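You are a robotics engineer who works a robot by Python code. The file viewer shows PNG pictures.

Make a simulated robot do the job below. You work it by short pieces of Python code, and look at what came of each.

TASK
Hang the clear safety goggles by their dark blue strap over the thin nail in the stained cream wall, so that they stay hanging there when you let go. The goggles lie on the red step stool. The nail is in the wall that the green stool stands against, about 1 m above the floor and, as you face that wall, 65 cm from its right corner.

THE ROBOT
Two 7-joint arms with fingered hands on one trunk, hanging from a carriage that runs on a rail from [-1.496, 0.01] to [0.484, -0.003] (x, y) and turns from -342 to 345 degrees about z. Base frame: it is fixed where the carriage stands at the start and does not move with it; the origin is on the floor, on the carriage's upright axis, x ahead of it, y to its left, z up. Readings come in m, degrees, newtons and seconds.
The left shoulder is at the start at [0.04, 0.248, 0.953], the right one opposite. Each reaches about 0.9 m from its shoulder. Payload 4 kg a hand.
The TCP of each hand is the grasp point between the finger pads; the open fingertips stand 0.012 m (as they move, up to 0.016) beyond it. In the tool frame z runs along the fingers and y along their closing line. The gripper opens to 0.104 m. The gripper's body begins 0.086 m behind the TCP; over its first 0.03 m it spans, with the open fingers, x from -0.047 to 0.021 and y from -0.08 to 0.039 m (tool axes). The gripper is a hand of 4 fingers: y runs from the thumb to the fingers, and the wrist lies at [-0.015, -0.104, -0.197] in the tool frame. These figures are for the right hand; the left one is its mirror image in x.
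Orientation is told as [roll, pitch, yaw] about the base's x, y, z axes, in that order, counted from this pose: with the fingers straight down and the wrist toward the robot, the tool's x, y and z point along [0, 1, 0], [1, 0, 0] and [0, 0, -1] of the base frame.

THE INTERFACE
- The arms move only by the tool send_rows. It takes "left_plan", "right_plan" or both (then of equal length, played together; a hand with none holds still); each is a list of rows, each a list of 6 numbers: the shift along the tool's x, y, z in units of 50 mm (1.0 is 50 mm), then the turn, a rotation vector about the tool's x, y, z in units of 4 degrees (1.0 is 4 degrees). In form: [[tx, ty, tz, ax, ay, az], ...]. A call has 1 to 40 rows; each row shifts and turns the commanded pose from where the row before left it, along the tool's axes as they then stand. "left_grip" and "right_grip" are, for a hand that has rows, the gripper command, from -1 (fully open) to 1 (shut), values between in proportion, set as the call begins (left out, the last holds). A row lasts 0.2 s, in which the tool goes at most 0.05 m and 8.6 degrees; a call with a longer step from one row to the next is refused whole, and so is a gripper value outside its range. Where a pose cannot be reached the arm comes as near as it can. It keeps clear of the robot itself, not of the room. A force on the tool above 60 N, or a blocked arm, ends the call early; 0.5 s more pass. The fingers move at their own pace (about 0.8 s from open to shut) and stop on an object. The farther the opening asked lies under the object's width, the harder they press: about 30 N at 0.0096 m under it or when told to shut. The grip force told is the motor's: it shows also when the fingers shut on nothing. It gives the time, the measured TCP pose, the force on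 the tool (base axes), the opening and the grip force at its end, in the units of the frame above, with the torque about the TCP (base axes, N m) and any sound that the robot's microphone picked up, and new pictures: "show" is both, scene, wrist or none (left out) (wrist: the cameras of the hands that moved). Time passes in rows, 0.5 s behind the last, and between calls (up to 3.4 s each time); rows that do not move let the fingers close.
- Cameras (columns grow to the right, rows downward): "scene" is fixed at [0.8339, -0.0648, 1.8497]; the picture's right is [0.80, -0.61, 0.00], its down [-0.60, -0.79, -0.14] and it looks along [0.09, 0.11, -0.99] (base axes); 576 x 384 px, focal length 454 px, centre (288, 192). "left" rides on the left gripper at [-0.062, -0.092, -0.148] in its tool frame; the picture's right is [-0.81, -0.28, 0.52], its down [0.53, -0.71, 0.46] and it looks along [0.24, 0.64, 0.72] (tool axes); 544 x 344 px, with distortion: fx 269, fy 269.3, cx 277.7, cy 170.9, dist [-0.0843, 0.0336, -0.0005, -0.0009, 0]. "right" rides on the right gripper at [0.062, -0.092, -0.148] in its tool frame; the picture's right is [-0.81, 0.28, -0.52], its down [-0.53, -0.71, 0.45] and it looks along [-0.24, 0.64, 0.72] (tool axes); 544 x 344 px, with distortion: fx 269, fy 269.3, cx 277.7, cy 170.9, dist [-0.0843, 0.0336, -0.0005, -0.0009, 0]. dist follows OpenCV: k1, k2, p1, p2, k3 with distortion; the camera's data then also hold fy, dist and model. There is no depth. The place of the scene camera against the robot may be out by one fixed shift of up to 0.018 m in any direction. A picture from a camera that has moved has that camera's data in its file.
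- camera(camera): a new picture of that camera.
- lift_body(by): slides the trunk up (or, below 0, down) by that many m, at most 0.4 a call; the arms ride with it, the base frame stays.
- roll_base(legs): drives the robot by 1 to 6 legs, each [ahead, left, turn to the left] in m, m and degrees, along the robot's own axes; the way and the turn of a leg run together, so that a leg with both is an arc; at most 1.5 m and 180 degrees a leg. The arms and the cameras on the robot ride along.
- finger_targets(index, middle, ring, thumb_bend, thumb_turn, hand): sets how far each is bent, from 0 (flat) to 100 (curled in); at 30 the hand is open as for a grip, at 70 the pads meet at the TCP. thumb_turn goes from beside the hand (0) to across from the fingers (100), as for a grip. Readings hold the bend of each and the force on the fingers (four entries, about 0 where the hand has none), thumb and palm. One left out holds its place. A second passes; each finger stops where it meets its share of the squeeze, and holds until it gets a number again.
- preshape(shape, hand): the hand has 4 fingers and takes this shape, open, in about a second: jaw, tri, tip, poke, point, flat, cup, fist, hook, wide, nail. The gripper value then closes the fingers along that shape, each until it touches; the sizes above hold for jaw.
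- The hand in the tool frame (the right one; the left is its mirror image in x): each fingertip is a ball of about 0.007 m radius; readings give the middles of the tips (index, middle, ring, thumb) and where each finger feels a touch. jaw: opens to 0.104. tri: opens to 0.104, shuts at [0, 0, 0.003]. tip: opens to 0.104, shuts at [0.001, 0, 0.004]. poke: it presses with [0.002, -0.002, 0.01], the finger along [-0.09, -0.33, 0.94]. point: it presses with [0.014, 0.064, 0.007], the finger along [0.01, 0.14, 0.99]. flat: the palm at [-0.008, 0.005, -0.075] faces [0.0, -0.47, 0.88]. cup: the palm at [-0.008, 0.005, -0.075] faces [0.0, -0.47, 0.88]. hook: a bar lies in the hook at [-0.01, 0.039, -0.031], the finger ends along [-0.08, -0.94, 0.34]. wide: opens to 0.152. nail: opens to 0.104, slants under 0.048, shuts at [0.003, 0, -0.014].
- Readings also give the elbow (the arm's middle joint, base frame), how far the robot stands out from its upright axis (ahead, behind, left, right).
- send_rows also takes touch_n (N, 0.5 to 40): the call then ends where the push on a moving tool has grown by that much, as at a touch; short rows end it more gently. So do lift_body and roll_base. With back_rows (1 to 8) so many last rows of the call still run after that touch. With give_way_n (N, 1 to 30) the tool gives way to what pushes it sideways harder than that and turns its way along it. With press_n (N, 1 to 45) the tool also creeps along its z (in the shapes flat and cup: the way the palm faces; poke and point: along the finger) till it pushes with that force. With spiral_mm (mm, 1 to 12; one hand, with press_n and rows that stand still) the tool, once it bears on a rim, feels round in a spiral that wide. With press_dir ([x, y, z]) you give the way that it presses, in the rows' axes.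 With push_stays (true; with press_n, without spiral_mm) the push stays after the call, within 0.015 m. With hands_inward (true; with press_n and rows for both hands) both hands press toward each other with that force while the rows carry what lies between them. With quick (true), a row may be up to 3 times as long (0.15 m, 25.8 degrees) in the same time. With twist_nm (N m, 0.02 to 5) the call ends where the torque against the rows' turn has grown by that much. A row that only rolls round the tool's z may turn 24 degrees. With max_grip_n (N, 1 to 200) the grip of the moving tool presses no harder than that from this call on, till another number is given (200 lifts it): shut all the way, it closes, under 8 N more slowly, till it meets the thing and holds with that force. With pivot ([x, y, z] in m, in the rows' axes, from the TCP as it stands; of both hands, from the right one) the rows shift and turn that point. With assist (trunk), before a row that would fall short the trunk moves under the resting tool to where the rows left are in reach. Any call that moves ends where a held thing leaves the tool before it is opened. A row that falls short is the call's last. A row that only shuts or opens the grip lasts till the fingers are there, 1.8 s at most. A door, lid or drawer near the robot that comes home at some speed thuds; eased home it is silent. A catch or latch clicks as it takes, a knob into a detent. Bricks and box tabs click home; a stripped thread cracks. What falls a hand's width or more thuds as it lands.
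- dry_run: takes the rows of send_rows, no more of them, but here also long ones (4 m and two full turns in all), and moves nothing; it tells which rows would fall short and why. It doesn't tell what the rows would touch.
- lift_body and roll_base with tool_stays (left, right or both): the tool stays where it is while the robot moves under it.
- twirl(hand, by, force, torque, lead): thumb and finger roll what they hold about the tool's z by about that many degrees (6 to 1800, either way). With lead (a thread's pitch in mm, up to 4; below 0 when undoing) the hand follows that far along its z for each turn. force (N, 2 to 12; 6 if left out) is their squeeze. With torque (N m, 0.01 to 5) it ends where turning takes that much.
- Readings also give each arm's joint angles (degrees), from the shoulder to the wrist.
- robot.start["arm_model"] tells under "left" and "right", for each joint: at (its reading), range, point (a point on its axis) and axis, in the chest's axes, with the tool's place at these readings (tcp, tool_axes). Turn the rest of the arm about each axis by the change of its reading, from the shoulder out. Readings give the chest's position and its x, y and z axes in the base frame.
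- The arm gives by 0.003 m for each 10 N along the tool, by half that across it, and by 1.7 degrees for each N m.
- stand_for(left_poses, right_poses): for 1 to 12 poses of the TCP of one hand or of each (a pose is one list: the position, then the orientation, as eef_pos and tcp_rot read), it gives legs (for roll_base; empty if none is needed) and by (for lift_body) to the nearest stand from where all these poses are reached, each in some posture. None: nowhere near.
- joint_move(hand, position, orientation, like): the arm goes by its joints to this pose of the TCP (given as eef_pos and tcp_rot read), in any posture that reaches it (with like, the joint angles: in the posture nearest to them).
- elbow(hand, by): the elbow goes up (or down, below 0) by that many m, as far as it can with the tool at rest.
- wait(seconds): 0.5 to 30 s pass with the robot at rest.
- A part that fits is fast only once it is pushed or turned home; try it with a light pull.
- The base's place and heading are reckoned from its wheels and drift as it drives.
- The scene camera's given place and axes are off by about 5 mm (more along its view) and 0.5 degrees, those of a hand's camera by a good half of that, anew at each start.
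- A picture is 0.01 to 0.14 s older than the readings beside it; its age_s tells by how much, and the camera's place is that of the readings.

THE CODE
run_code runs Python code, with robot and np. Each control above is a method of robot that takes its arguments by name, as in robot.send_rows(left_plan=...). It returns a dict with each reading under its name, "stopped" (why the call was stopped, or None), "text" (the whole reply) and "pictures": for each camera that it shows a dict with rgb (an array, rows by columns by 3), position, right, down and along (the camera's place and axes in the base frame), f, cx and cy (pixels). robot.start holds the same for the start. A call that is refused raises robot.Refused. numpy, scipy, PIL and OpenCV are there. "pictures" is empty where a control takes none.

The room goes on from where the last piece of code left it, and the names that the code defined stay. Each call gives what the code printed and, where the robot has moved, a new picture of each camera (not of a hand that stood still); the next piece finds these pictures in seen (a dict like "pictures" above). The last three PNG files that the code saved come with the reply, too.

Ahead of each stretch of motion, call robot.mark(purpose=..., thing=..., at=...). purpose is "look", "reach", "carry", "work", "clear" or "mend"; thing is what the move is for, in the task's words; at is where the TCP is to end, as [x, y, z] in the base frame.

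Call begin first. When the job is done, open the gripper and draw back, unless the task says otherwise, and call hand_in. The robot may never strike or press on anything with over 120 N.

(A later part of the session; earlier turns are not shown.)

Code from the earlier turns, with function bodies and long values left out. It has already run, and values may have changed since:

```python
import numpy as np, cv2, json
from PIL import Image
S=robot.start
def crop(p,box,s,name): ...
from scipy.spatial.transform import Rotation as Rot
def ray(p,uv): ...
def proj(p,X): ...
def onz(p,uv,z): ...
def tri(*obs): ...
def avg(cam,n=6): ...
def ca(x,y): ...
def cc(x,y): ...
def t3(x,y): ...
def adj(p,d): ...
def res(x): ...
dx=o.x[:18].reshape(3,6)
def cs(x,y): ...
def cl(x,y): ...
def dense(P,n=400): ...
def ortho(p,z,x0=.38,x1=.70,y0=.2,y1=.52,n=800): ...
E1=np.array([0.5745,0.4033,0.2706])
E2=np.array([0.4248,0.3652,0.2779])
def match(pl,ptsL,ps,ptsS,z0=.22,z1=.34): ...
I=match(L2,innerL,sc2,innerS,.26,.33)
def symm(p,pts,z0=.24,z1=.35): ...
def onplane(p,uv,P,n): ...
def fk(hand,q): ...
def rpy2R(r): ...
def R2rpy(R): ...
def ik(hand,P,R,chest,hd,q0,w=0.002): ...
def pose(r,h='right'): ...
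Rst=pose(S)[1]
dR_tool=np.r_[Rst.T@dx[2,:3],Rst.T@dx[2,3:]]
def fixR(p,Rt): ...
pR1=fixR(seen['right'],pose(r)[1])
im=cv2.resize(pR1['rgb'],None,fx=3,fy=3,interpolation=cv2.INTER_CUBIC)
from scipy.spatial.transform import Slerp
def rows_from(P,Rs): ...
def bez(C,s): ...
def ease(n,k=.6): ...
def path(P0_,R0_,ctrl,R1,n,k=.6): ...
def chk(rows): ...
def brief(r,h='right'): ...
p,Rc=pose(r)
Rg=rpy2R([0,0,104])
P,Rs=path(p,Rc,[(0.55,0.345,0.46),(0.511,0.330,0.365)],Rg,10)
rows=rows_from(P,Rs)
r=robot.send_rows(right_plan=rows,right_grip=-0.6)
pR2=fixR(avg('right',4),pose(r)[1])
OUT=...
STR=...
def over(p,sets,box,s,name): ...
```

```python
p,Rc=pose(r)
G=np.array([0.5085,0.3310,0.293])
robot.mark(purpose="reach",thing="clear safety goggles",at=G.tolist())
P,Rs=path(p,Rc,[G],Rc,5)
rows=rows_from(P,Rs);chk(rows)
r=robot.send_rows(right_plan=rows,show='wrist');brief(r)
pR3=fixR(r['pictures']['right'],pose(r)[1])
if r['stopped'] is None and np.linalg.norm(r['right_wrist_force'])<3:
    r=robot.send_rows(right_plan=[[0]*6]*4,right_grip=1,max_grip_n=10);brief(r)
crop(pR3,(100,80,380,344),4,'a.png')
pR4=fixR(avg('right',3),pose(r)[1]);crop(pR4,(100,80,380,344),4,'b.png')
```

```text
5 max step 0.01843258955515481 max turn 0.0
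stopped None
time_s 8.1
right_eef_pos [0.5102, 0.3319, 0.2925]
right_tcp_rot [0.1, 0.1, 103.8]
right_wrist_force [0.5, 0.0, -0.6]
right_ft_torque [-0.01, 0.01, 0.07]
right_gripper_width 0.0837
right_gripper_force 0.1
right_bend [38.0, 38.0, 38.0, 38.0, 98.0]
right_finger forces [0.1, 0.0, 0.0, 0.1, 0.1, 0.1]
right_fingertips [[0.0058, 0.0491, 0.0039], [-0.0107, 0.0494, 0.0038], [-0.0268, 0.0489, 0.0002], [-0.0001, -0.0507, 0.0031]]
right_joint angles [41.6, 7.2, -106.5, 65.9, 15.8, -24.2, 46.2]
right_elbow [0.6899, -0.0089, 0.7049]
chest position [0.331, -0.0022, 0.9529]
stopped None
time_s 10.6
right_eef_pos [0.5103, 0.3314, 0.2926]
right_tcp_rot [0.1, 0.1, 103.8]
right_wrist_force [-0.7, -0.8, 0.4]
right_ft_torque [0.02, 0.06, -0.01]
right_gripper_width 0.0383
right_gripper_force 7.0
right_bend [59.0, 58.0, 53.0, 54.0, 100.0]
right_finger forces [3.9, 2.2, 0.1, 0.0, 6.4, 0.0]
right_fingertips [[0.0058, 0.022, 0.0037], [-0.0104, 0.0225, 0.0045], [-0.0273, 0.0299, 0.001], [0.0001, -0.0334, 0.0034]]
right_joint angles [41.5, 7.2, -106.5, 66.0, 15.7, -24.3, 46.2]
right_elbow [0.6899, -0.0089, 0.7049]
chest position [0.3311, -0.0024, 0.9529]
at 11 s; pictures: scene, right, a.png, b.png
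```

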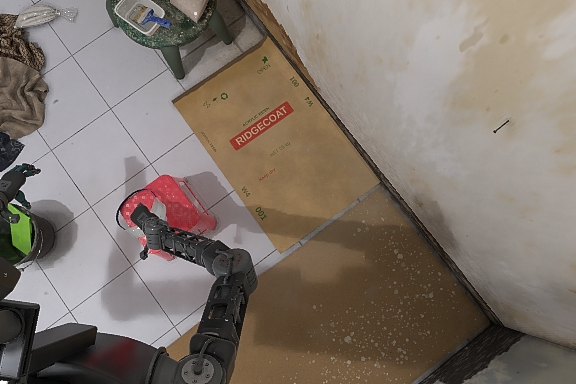

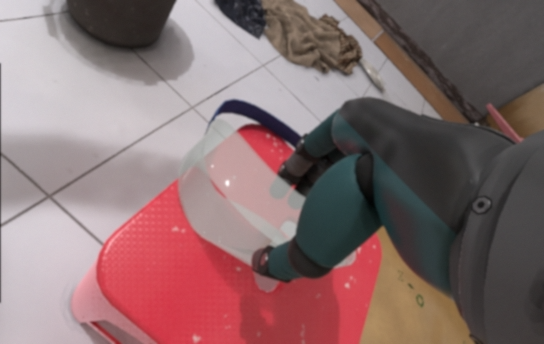

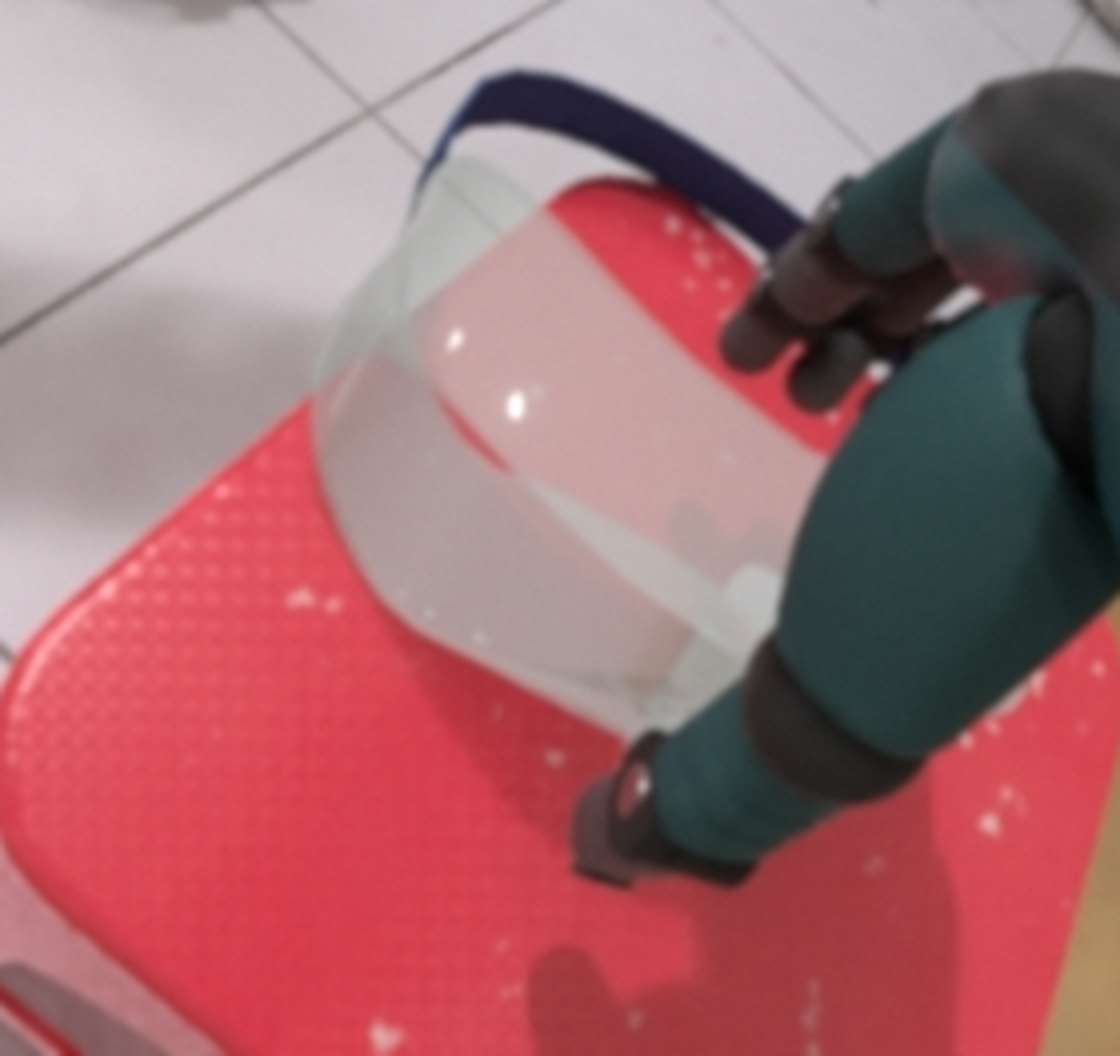

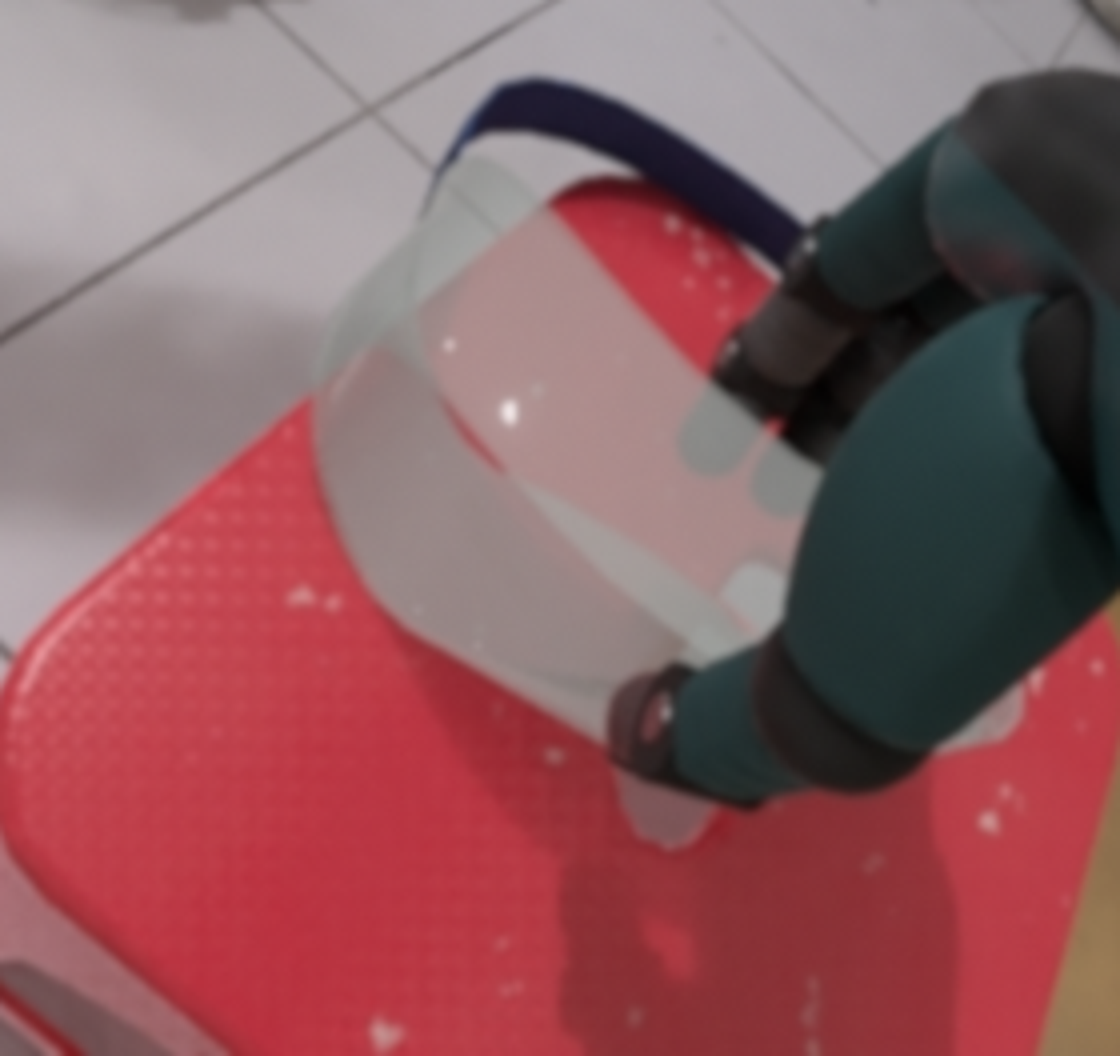

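```python
p,Rc=pose(r);Pg,Rgr=p.copy(),Rc.copy()
T=np.array([0.535,0.322,0.42])
robot.mark(purpose="carry",thing="clear safety goggles",at=T.tolist())
P,Rs=path(p,Rc,[p+[0,0,.08],T],Rc,7,k=.8)
rows=rows_from(P,Rs);chk(rows)
r=robot.send_rows(right_plan=rows);brief(r)
pR5=fixR(avg('right',3),pose(r)[1]);crop(pR5,(100,80,380,344),4,'b.png')
sc5=adj(avg('scene',3),dx[0]);crop(sc5,(80,150,230,290),7,'a.png')
```

```text
7 max step 0.026035169652435942 max turn 0.0
stopped None
time_s 12.5
right_eef_pos [0.5375, 0.3186, 0.4202]
right_tcp_rot [0.1, 0.1, 103.8]
right_wrist_force [0.9, -0.1, -0.2]
right_ft_torque [-0.01, 0.01, 0.01]
right_gripper_width 0.0366
right_gripper_force 9.7
right_bend [59.0, 59.0, 54.0, 54.0, 100.0]
right_finger forces [5.4, 2.4, 1.2, 0.0, 9.3, 0.1]
right_fingertips [[0.0058, 0.022, 0.0037], [-0.0104, 0.0225, 0.0045], [-0.0269, 0.0281, -0.0008], [-0.0003, -0.0323, 0.003]]
right_joint angles [54.8, 20.3, -105.9, 95.1, 24.5, -38.3, 45.6]
right_elbow [0.7714, -0.0313, 0.7657]
chest position [0.3312, -0.0024, 0.9528]
at 13 s; pictures: scene, right, b.png, a.png
```

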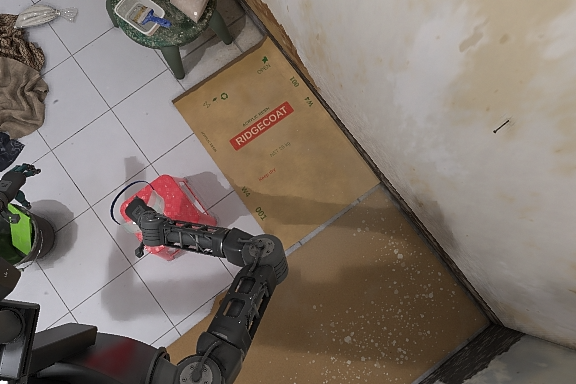

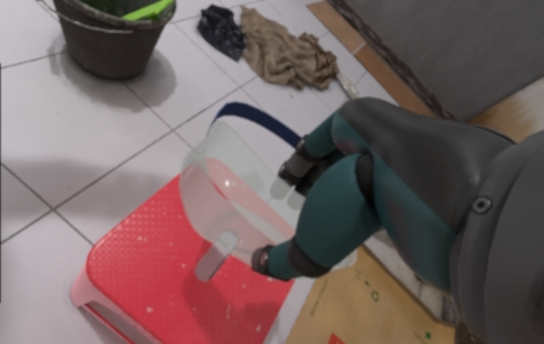

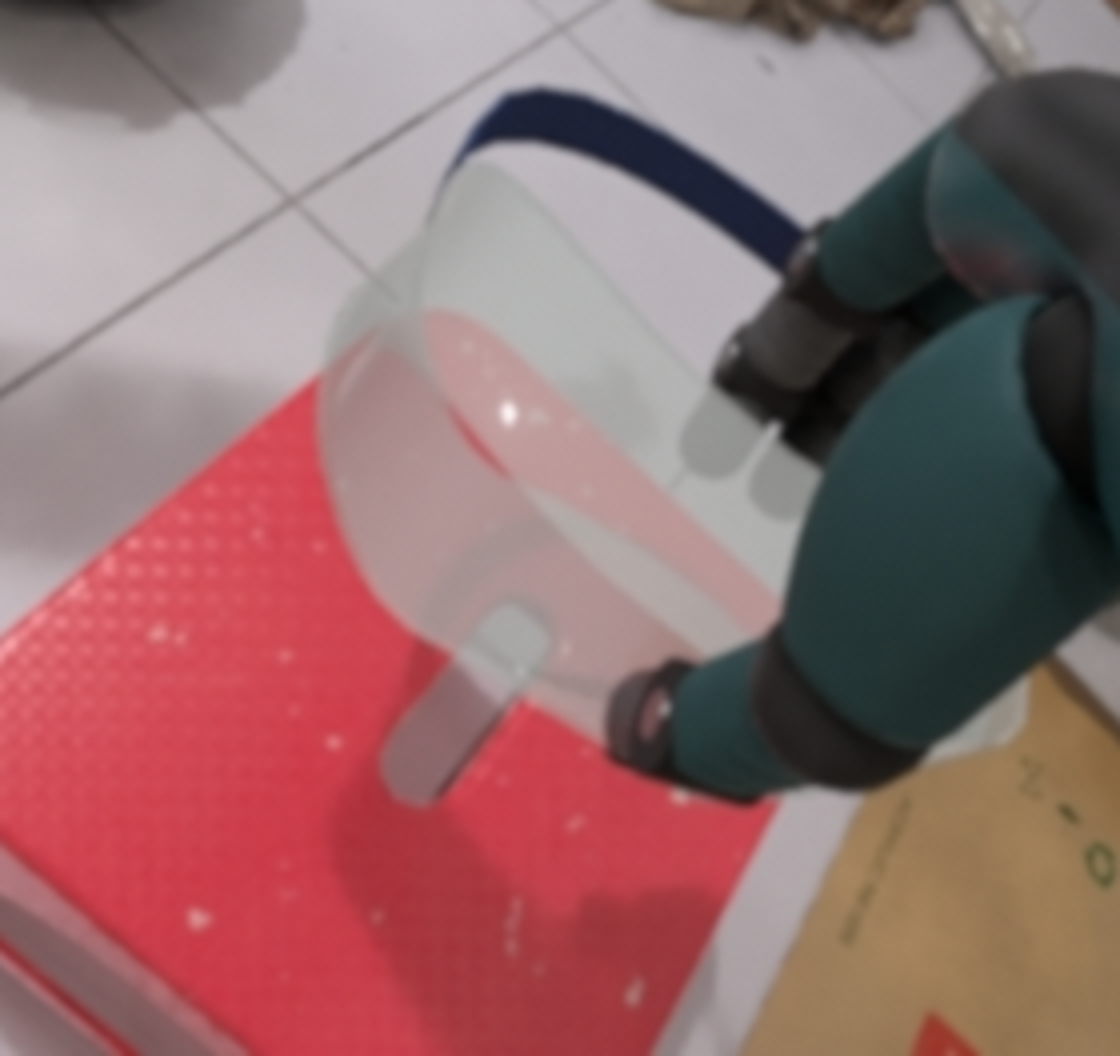

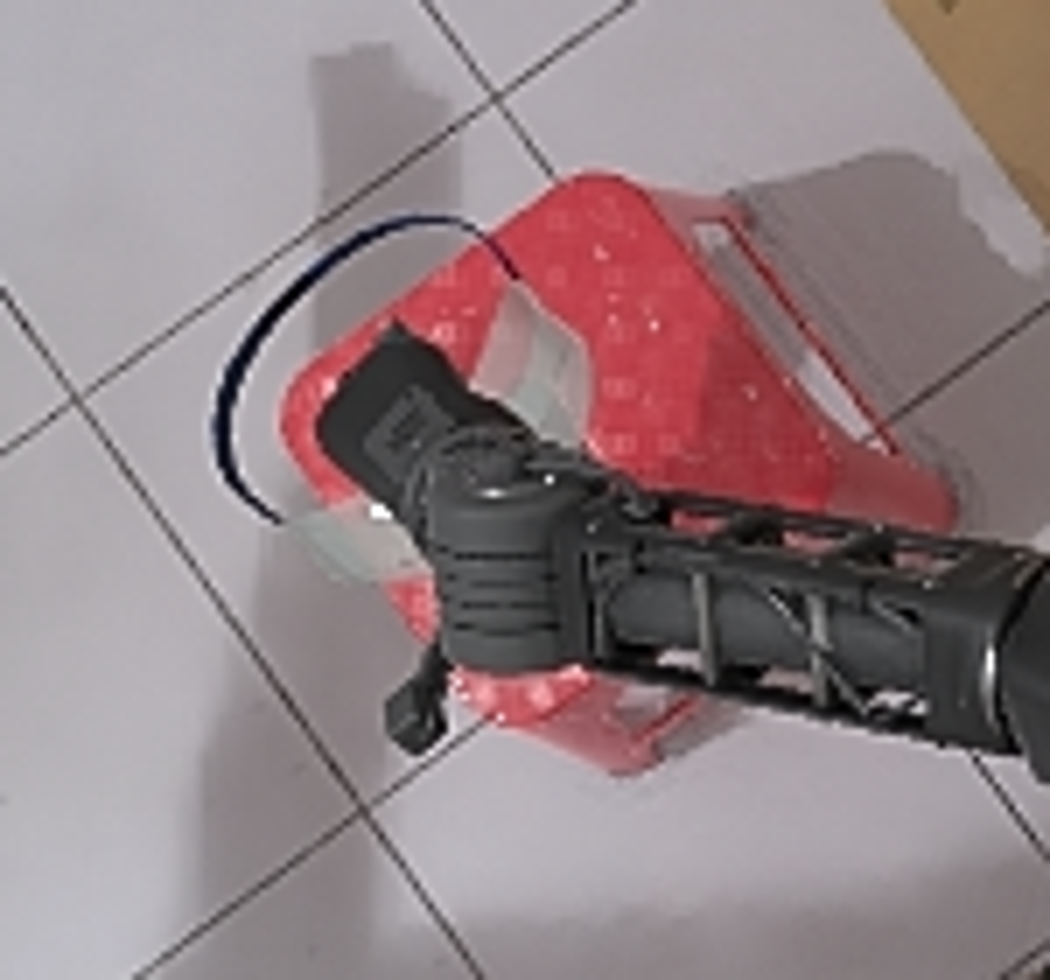

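```python
p,Rc=pose(r)
Rh=rpy2R([0,-90,0]);print(Rh)
T=np.array([1.16,-0.11,0.89])
P,Rs=path(p,Rc,[(0.72,0.27,0.62),(0.98,-0.02,0.86),T],Rh,27,k=.7)
rows=rows_from(P,Rs);chk(rows)
print(robot.dry_run(right_plan=rows+[[0,0,2.2,0,0,0]])['text'])
q=np.array(r['right_joint angles'])
for a,b in list(zip(P,Rs))[::3]:
    q,e,el=ik('right',a,b,np.array(r['chest position']),45,q);print(a.round(3),q.round(),round(e,4),el.round(2))
```

```text
[[ 0.  0.  1.]
 [ 1.  0.  0.]
 [ 0.  1. -0.]]
27 max step 0.05040603705306386 max turn 6.416362332965044
right hand would fall short: row 13, 14 (row 13: joint 4 at its end (1 is at the shoulder); short by 0.016 m and 2.0 degrees; another posture of the arm reaches the last pose; with assist the robot looks for a place from which the rows are in reach)
right fingertips at the last pose, as now bent (base frame): [[1.273, -0.103, 0.912], [1.273, -0.12, 0.912], [1.269, -0.136, 0.918], [1.272, -0.109, 0.858]]
[0.538 0.319 0.42 ] [ 48.  22. -98.  95.  25. -41.  37.] 0.0 [ 0.76 -0.05  0.74]
[0.57  0.308 0.455] [ 42.  29. -90. 104.  15. -47.  38.] 0.0 [ 0.77 -0.1   0.73]
[0.627 0.28  0.515] [ 36.  40. -82. 118.   2. -52.  42.] 0.0 [ 0.78 -0.16  0.74]
[0.707 0.23  0.593] [ 29.  55. -73. 133. -13. -55.  51.] 0.0 [ 0.79 -0.25  0.77]
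[0.8   0.16  0.678] [ 25.  76. -65. 143. -30. -56.  71.] 0.0 [ 0.79 -0.33  0.86]
[0.899 0.079 0.757] [ 27.  97. -66. 144. -46. -62.  99.] 0.0 [ 0.77 -0.38  0.97]
[0.992 0.004 0.82 ] [ 33. 106. -71. 137. -53. -70. 117.] 0.0 [ 0.74 -0.39  1.01]
[ 1.071 -0.055  0.862] [ 39. 104. -73. 125. -54. -77. 125.] 0.0 [ 0.74 -0.4   1.  ]
[ 1.128 -0.093  0.883] [ 43.  99. -74. 113. -53. -82. 129.] 0.0 [ 0.76 -0.38  0.97]
[ 1.16 -0.11  0.89] [ 44.  94. -72. 105. -52. -85. 131.] 0.0 [ 0.77 -0.37  0.95]
at 13 s; pictures: scene
```

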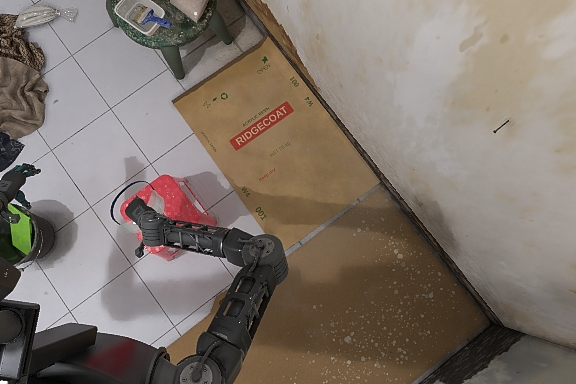

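```python
P,Rs=path(p,Rc,[(0.78,0.31,0.52),(1.10,0.10,0.76),T],Rh,29,k=.7)
rows=rows_from(P,Rs);chk(rows)
print(robot.dry_run(right_plan=rows+[[0,0,2.2,0,0,0]])['text'])
q=np.array(r['right_joint angles'])
for a,b in list(zip(P,Rs))[::3]:
    q,e,el=ik('right',a,b,np.array(r['chest position']),45,q);print(a.round(3),q.round(),round(e,4),el.round(2),(a+b@[0,.135,.06]).round(2))
```

```text
29 max step 0.04681472248284291 max turn 5.974137619401775
every row is in reach
right fingertips at the last pose, as now bent (base frame): [[1.273, -0.103, 0.912], [1.273, -0.12, 0.912], [1.269, -0.136, 0.918], [1.272, -0.109, 0.858]]
[0.538 0.319 0.42 ] [ 48.  22. -98.  95.  25. -41.  37.] 0.0 [ 0.76 -0.05  0.74] [0.51 0.45 0.36]
[0.576 0.316 0.437] [ 42.  27. -90. 100.  17. -43.  36.] 0.0 [ 0.76 -0.09  0.73] [0.56 0.45 0.38]
[0.643 0.304 0.469] [ 36.  36. -82. 107.   5. -45.  40.] 0.0 [ 0.77 -0.15  0.73] [0.64 0.45 0.43]
[0.731 0.277 0.519] [ 29.  46. -72. 115. -10. -44.  48.] 0.0 [ 0.78 -0.21  0.74] [0.76 0.42 0.51]
[0.832 0.231 0.583] [ 22.  58. -61. 121. -27. -43.  63.] 0.0 [ 0.78 -0.27  0.78] [0.89 0.37 0.6 ]
[0.933 0.169 0.656] [ 16.  71. -52. 122. -44. -47.  85.] 0.0 [ 0.78 -0.32  0.83] [1.   0.29 0.71]
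[1.022 0.096 0.729] [ 13.  82. -47. 120. -54. -58. 105.] 0.0 [ 0.79 -0.35  0.89] [1.1  0.19 0.81]
[1.089 0.022 0.794] [ 13.  89. -46. 115. -56. -69. 118.] 0.0 [ 0.78 -0.36  0.93] [1.17 0.08 0.9 ]
[ 1.132 -0.043  0.845] [ 16.  93. -47. 110. -54. -78. 126.] 0.0 [ 0.78 -0.36  0.95] [ 1.21 -0.01  0.97]
[ 1.154 -0.091  0.878] [ 19.  94. -50. 107. -52. -84. 131.] 0.0 [ 0.78 -0.37  0.96] [ 1.22 -0.08  1.01]
at 13 s; pictures: scene
```

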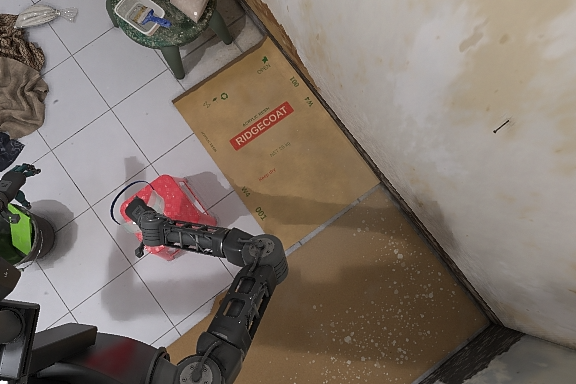

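```python
robot.mark(purpose="carry",thing="clear safety goggles",at=T.tolist())
r=robot.send_rows(right_plan=rows);brief(r)
pR6=fixR(avg('right',4),pose(r)[1]);crop(pR6,(160,40,400,280),4,'b.png')
sc6=adj(avg('scene',4),dx[0]);crop(sc6,(390,70,540,220),7,'a.png')
```

```text
stopped None
time_s 18.7
right_eef_pos [1.1577, -0.1086, 0.8896]
right_tcp_rot [154.3, -89.7, -154.2]
right_wrist_force [0.9, -0.2, -0.2]
right_ft_torque [0.01, -0.03, -0.03]
right_gripper_width 0.0363
right_gripper_force 9.6
right_bend [59.0, 59.0, 54.0, 54.0, 100.0]
right_finger forces [5.4, 3.5, 0.7, 0.1, 9.8, 0.1]
right_fingertips [[0.0063, 0.0211, 0.0034], [-0.0109, 0.0207, 0.004], [-0.0269, 0.0281, -0.0008], [0.0005, -0.0337, 0.0031]]
right_joint angles [38.9, 93.3, -67.9, 105.1, -52.4, -85.8, 131.4]
right_elbow [0.7735, -0.369, 0.9561]
chest position [0.3303, -0.0028, 0.9536]
at 19 s; pictures: scene, right, b.png, a.png
```

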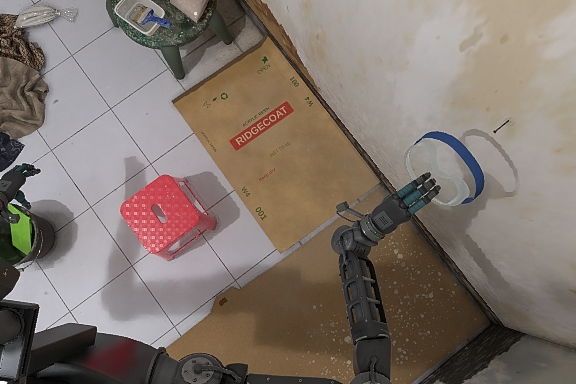

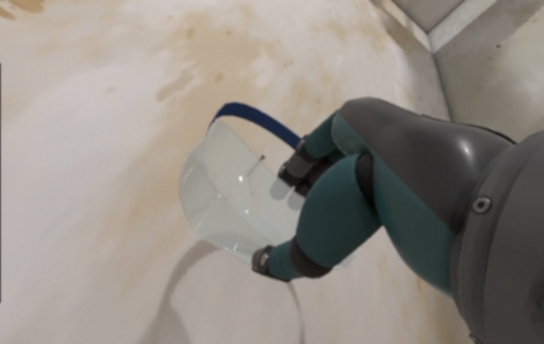

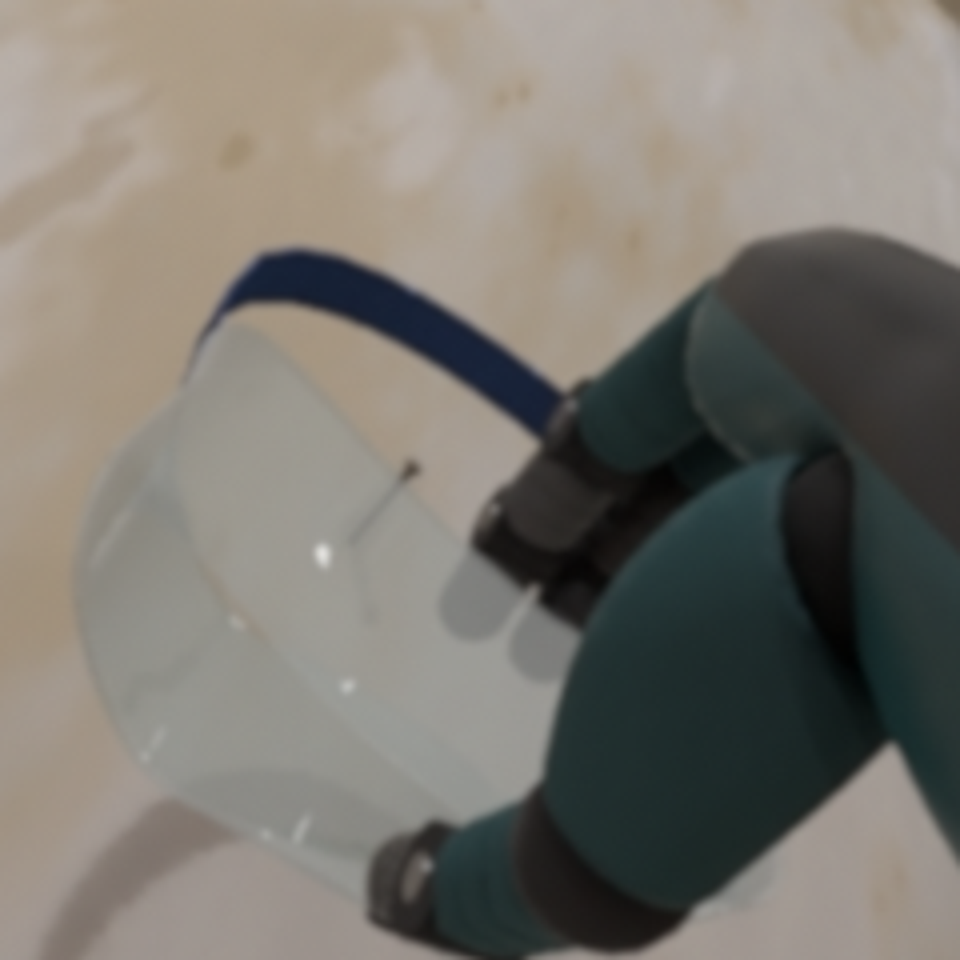

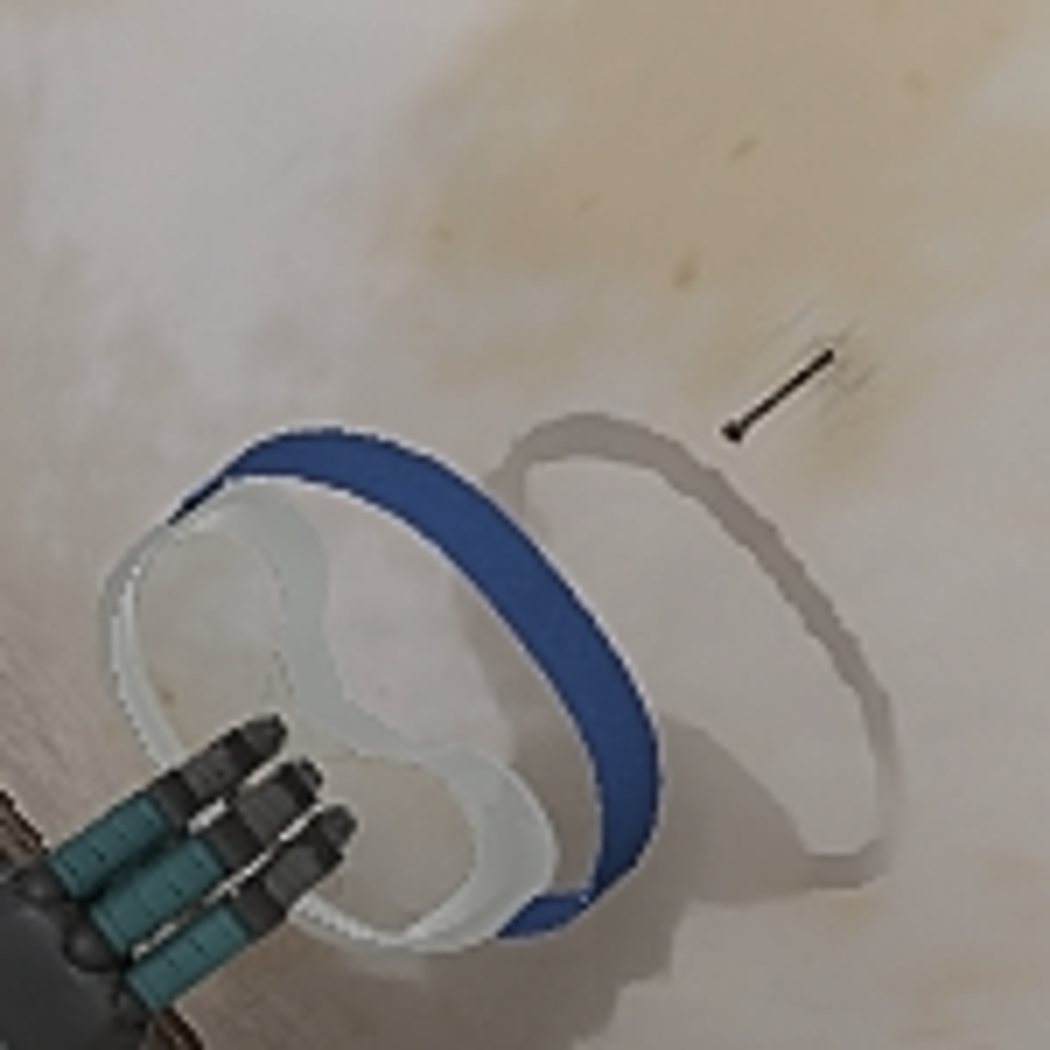

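```python
def s6(x,y): return (390+x/7-.5,70+y/7-.5)
def r6(x,y): return (160+x/4-.5,40+y/4-.5)
p,Rc=pose(r)
tips=p+np.array(r['right_fingertips'])@Rc.T
print('tips',tips); print('tips proj in crop',(proj(sc6,tips)+.5-[390,70])*7)
print('head',tri((sc6,s6(733,432)),(pR6,r6(412,467))))
print('base',tri((sc6,s6(830,355)),(pR6,r6(350,543))))
print('stain',tri((sc6,t3(1512,117)),(pR6,r6(238,150))))
crop(pR6,(225,135,285,205),14,'b.png')
g=pR6['rgb'][135:205,225:285].astype(float).mean(2);g=cv2.resize(g,None,fx=14,fy=14,interpolation=cv2.INTER_CUBIC)
Image.fromarray(np.clip((g-115)*6,0,255).astype(np.uint8)).save('c.png')
nearR=[r6(*a) for a in [(262,257),(300,249),(350,260),(400,283),(450,314),(500,352),(560,402)]]
farR=[r6(*a) for a in [(235,308),(270,300),(320,308),(370,325),(420,350),(470,383),(540,435)]]
nearS=[s6(*a) for a in [(225,480),(280,476),(340,486),(400,515),(460,570),(520,640),(570,710),(597,780),(600,850),(590,892)]]
farS=[s6(*a) for a in [(235,460),(280,433),(340,428),(400,445),(460,480),(520,535),(580,605),(630,680),(660,760),(655,820),(625,870)]]
def match2(pl,ptsL,ps,ptsS):
    dS=dense(ptsS);out=[]
    for uv in ptsL:
        o,d=ray(pl,uv);X=o+np.outer(np.arange(.2,.4,.0003),d);q=proj(ps,X)
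        e=np.min(np.linalg.norm(q[:,None]-dS[None],axis=2),1);i=e.argmin();out.append(X[i]);print(X[i],e[i].round(2),Rc.T@(X[i]-p))
    return np.array(out)
print('near');NE=match2(pR6,nearR,sc6,nearS);print('far');FE=match2(pR6,farR,sc6,farS)
```

```text
tips [[ 1.161  -0.1023  0.9107]
 [ 1.1616 -0.1195  0.9103]
 [ 1.1568 -0.1356  0.9176]
 [ 1.161  -0.108   0.8559]]
tips proj in crop [[256.9667 747.6213]
 [294.6897 791.1928]
 [324.3348 838.8507]
 [217.5186 791.891 ]]
head (array([ 1.2726, -0.1063,  1.0363]), [np.float64(0.0020791354454964745), np.float64(0.002079135445496567)])
base (array([ 1.3131, -0.1065,  1.0259]), [np.float64(0.0021669336454144227), np.float64(0.002166933645414435)])
stain (array([1.3128, 0.0094, 1.1695]), [np.float64(0.003323753008074379), np.float64(0.0033237530080743676)])
near
[ 1.1792 -0.0311  0.9793] 1.76 [0.0776 0.0894 0.0221]
[ 1.1793 -0.037   0.9889] 0.07 [0.0718 0.099  0.0222]
[ 1.1868 -0.0482  1.0046] 0.01 [0.0606 0.1148 0.0297]
[ 1.1927 -0.0624  1.0154] 0.09 [0.0464 0.1256 0.0356]
[ 1.1957 -0.0786  1.0204] 0.07 [0.0303 0.1305 0.0387]
[ 1.1971 -0.0961  1.021 ] 0.01 [0.0128 0.1312 0.04  ]
[ 1.198  -0.118   1.0193] 0.05 [-0.0092  0.1296  0.0409]
far
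[ 1.1952 -0.0318  0.9768] 0.06 [0.0769 0.0868 0.038 ]
[ 1.2017 -0.0372  0.9922] 0.02 [0.0716 0.1022 0.0446]
[ 1.2078 -0.0488  1.0064] 0.08 [0.06   0.1164 0.0507]
[ 1.2116 -0.0628  1.016 ] 0.06 [0.046  0.1261 0.0545]
[ 1.2137 -0.0787  1.0215] 0.04 [0.0301 0.1316 0.0567]
[ 1.2151 -0.0963  1.0235] 0.13 [0.0125 0.1336 0.058 ]
[ 1.2155 -0.1223  1.0227] 0.11 [-0.0135  0.1328  0.0584]
at 19 s; pictures: b.png, c.png
```

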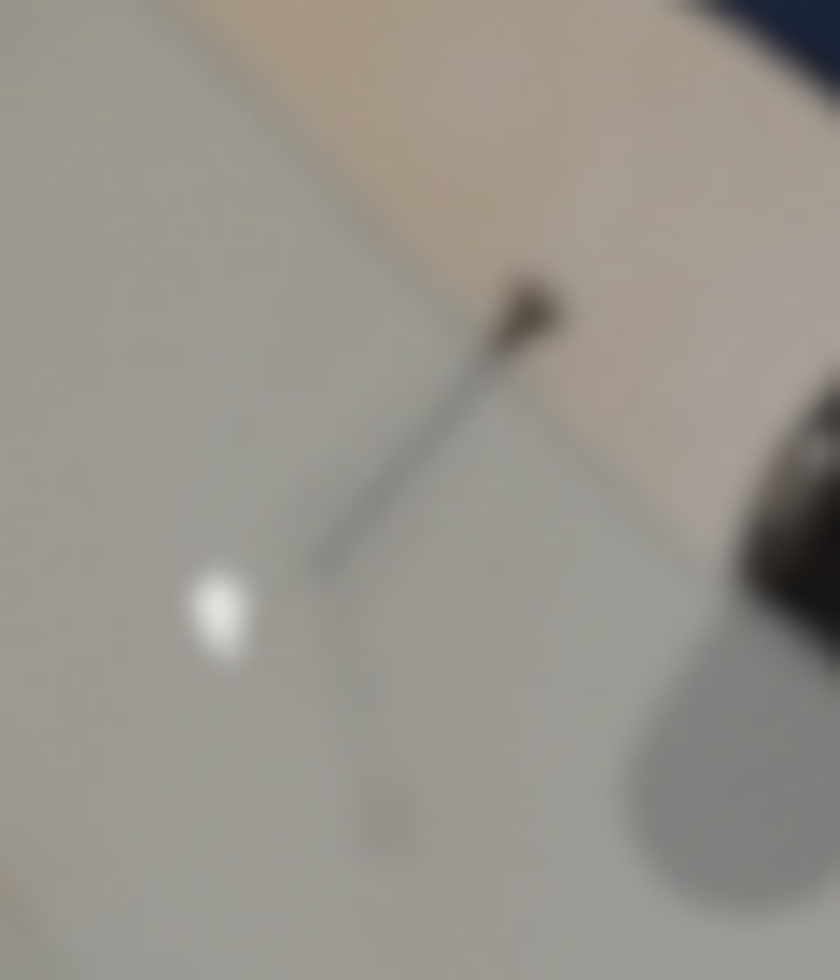

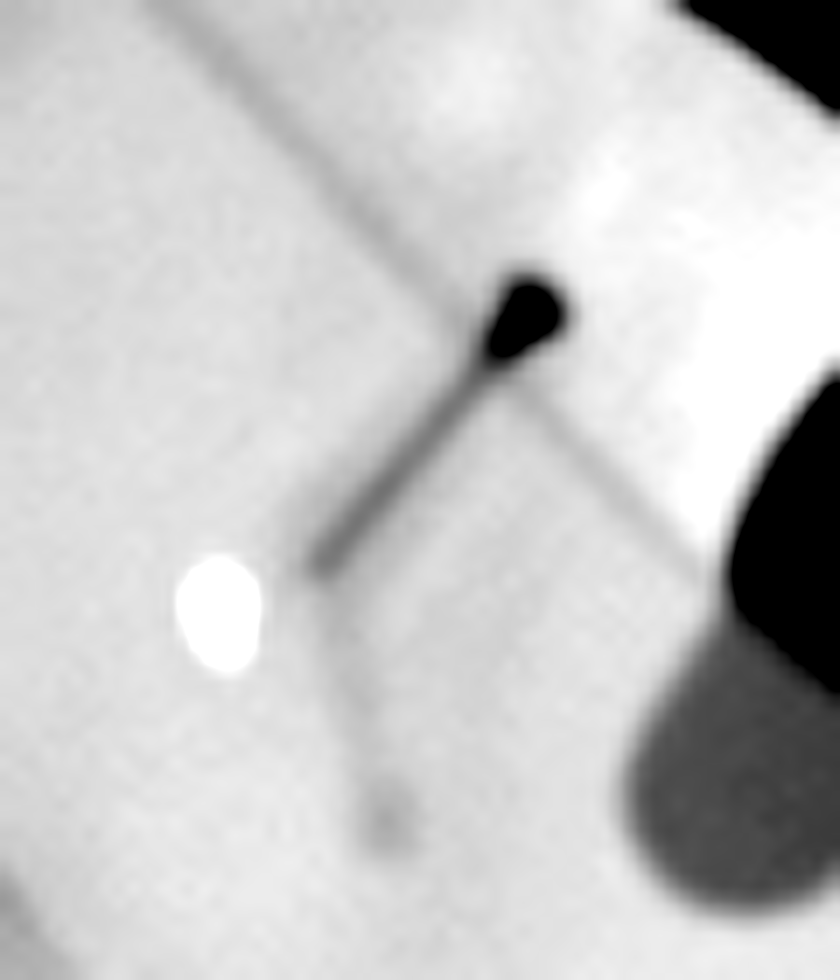

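```python
p,Rc=pose(r)
T=np.array([1.246,-0.1095,0.924])
P,Rs=path(p,Rc,[(1.172,-0.109,0.932),(1.205,-0.1095,0.932),T],Rc,10,k=.8)
print(np.array(P))
rows=rows_from(P,Rs);chk(rows)
robot.mark(purpose="carry",thing="clear safety goggles",at=T.tolist())
r=robot.send_rows(right_plan=rows);brief(r)
pR7=fixR(avg('right',4),pose(r)[1]);crop(pR7,(200,70,340,210),7,'b.png')
sc7=adj(avg('scene',4),dx[0]);crop(sc7,(420,70,570,220),7,'a.png')
```

```text
[[ 1.1577 -0.1086  0.8896]
 [ 1.1596 -0.1087  0.8948]
 [ 1.1638 -0.1088  0.9034]
 [ 1.1706 -0.1089  0.9128]
 [ 1.18   -0.109   0.9206]
 [ 1.1918 -0.1092  0.9257]
 [ 1.2052 -0.1093  0.9279]
 [ 1.2188 -0.1094  0.9279]
 [ 1.2312 -0.1095  0.9265]
 [ 1.2408 -0.1095  0.925 ]
 [ 1.246  -0.1095  0.924 ]]
10 max step 0.013634547629831687 max turn 0.0
stopped None
time_s 21.0
right_eef_pos [1.2495, -0.1102, 0.9242]
right_tcp_rot [157.7, -89.7, -157.7]
right_wrist_force [0.8, 0.0, -0.5]
right_ft_torque [0.01, 0.0, -0.02]
right_gripper_width 0.0363
right_gripper_force 10.4
right_bend [59.0, 59.0, 54.0, 54.0, 100.0]
right_finger forces [5.5, 3.6, 0.7, 0.1, 9.9, 0.1]
right_fingertips [[0.0063, 0.0211, 0.0034], [-0.0109, 0.0207, 0.004], [-0.0269, 0.0281, -0.0008], [0.0005, -0.0337, 0.0031]]
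right_joint angles [43.8, 84.9, -61.0, 86.3, -55.2, -69.4, 133.2]
right_elbow [0.7942, -0.3436, 0.9245]
chest position [0.3303, -0.0027, 0.9536]
at 21 s; pictures: scene, right, b.png, a.png
```

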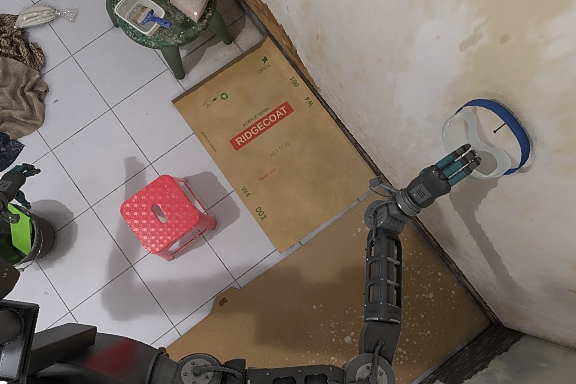

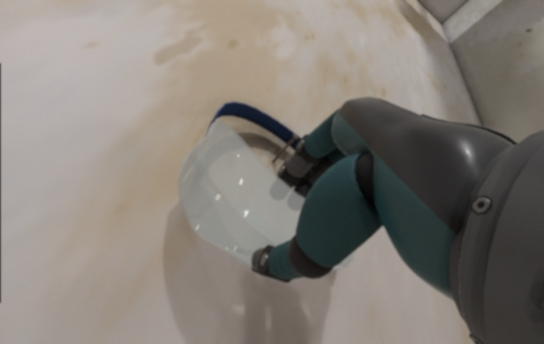

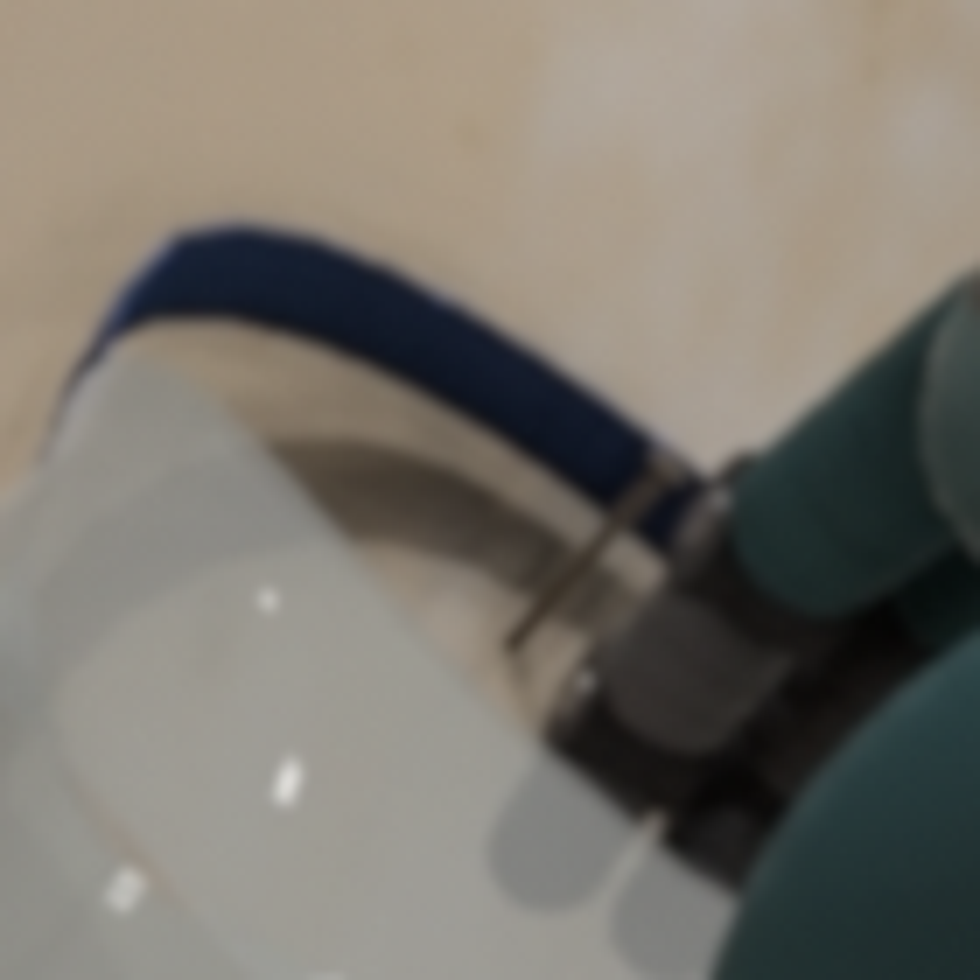

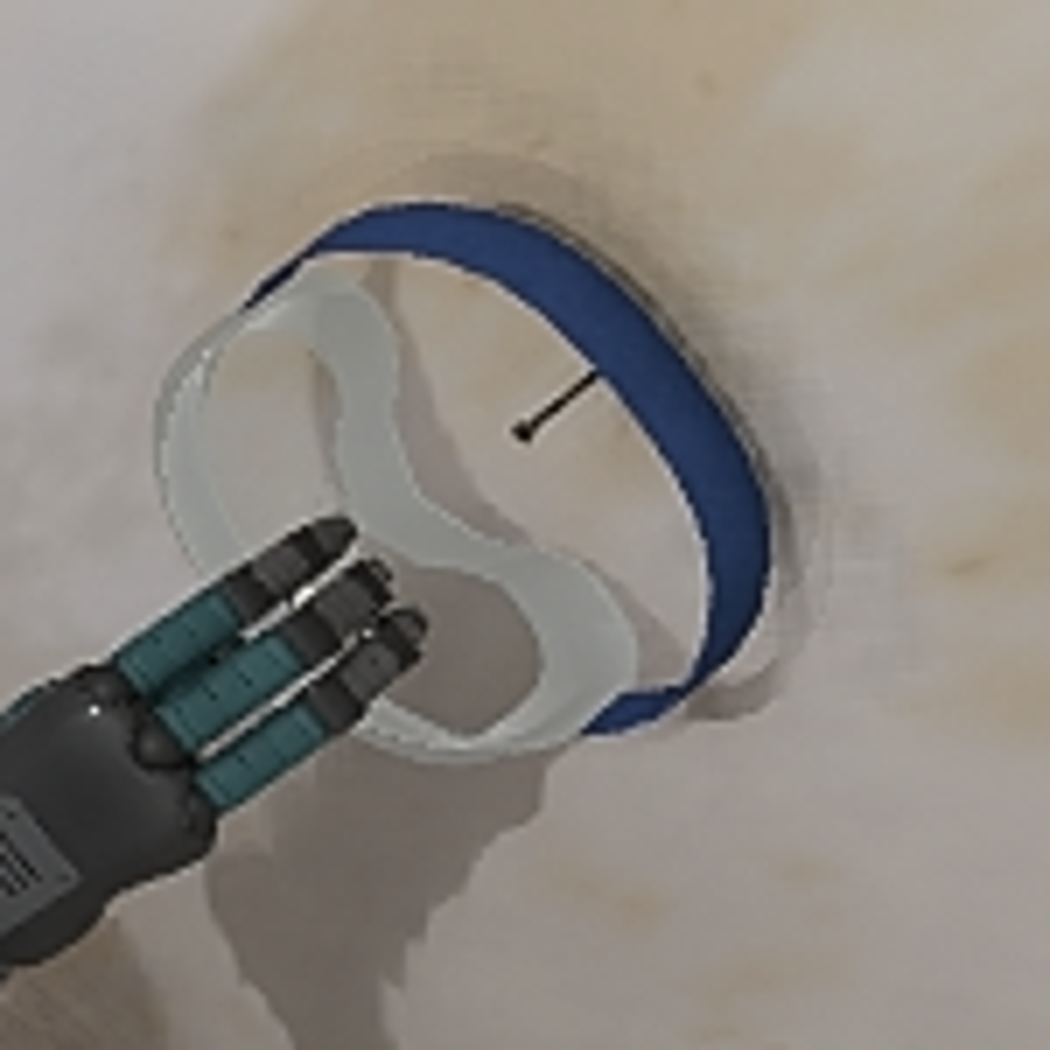

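```python
def s7(x,y): return (420+x/7-.5,70+y/7-.5)
def r7(x,y): return (200+x/7-.5,70+y/7-.5)
p,Rc=pose(r)
H=tri((sc7,s7(523,432)),(pR7,r7(665,465)));B=tri((sc6,s6(830,355)),(pR7,r7(513,645)));print(H,B)
print(tri((pR6,r6(412,467)),(pR7,r7(665,465))),tri((pR6,r6(350,543)),(pR7,r7(513,645))))
nearS7=[s7(*a) for a in [(310,255),(380,252),(450,265),(520,302),(597,372),(660,450),(700,530),(708,610),(690,685)]]
farS7=[s7(*a) for a in [(330,228),(380,205),(440,200),(510,213),(580,250),(650,315),(715,395),(760,480),(770,560),(750,640)]]
print('near');NE=match2(pR7,nearR[3:],sc7,nearS7);print('far');FE=match2(pR7,farR[3:],sc7,farS7)
```

```text
(array([ 1.2726, -0.1066,  1.0365]), [np.float64(0.001780871803173557), np.float64(0.0017808718031736134)]) (array([ 1.3126, -0.107 ,  1.0268]), [np.float64(0.0015469985049820487), np.float64(0.0015469985049821092)])
(array([ 1.2715, -0.1041,  1.0349]), [np.float64(0.00025078819205309765), np.float64(0.0002507881920529479)]) (array([ 1.3025, -0.1023,  1.0175]), [np.float64(0.0002234852091170422), np.float64(0.00022348520911702447)])
near
[ 1.281  -0.062   1.0475] 0.0 [0.0484 0.1231 0.0321]
[ 1.2848 -0.078   1.0534] 0.1 [0.0324 0.129  0.0359]
[ 1.2871 -0.0956  1.0552] 0.06 [0.0149 0.1308 0.0382]
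[ 1.2886 -0.1176  1.0542] 0.09 [-0.0071  0.1298  0.0397]
far
[ 1.3021 -0.0626  1.0509] 0.12 [0.0478 0.1264 0.0533]
[ 1.3049 -0.0786  1.0571] 0.08 [0.0319 0.1325 0.056 ]
[ 1.3064 -0.0962  1.0592] 0.1 [0.0142 0.1347 0.0576]
[ 1.3069 -0.1222  1.0584] 0.11 [-0.0117  0.1339  0.058 ]
at 21 s; pictures: none, as the robot has not moved
```

```python
steps=[.004,.005,.004,.003,.002,.0015,.0015,.0015,.001,.001]
P=[p.copy()]
for i,s in enumerate(steps): P.append(P[-1]+[0.0003 if i<3 else 0,0,-s])
rows=rows_from(P,[Rc]*len(P))
robot.mark(purpose="carry",thing="clear safety goggles",at=[1.250,-0.110,0.903])
r=robot.send_rows(right_plan=rows,touch_n=1.5);brief(r)
pR8=fixR(avg('right',4),pose(r)[1]);crop(pR8,(200,70,340,210),7,'b.png')
sc8=adj(avg('scene',4),dx[0]);crop(sc8,(420,70,570,220),7,'a.png')
```

```text
stopped stopped in row 10 (right hand): the force on the tool changed by as much as was asked; the commanded pose now lies on the row's line, as far along as the tool got
time_s 23.4
right_eef_pos [1.2474, -0.1092, 0.902]
right_tcp_rot [160.1, -89.7, -160.2]
right_wrist_force [0.4, -0.1, 1.2]
right_ft_torque [0.0, 0.02, -0.03]
right_gripper_width 0.0363
right_gripper_force 9.7
right_bend [59.0, 59.0, 54.0, 54.0, 100.0]
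right_finger forces [5.8, 3.6, 0.7, 0.0, 9.4, 0.0]
right_fingertips [[0.0063, 0.0211, 0.0034], [-0.0105, 0.022, 0.0038], [-0.0269, 0.0281, -0.0008], [0.0005, -0.0337, 0.0031]]
right_joint angles [42.3, 83.5, -61.8, 84.8, -56.4, -71.2, 134.9]
right_elbow [0.7993, -0.3374, 0.9152]
chest position [0.3304, -0.0027, 0.9536]
at 23 s; pictures: scene, right, b.png, a.png
```

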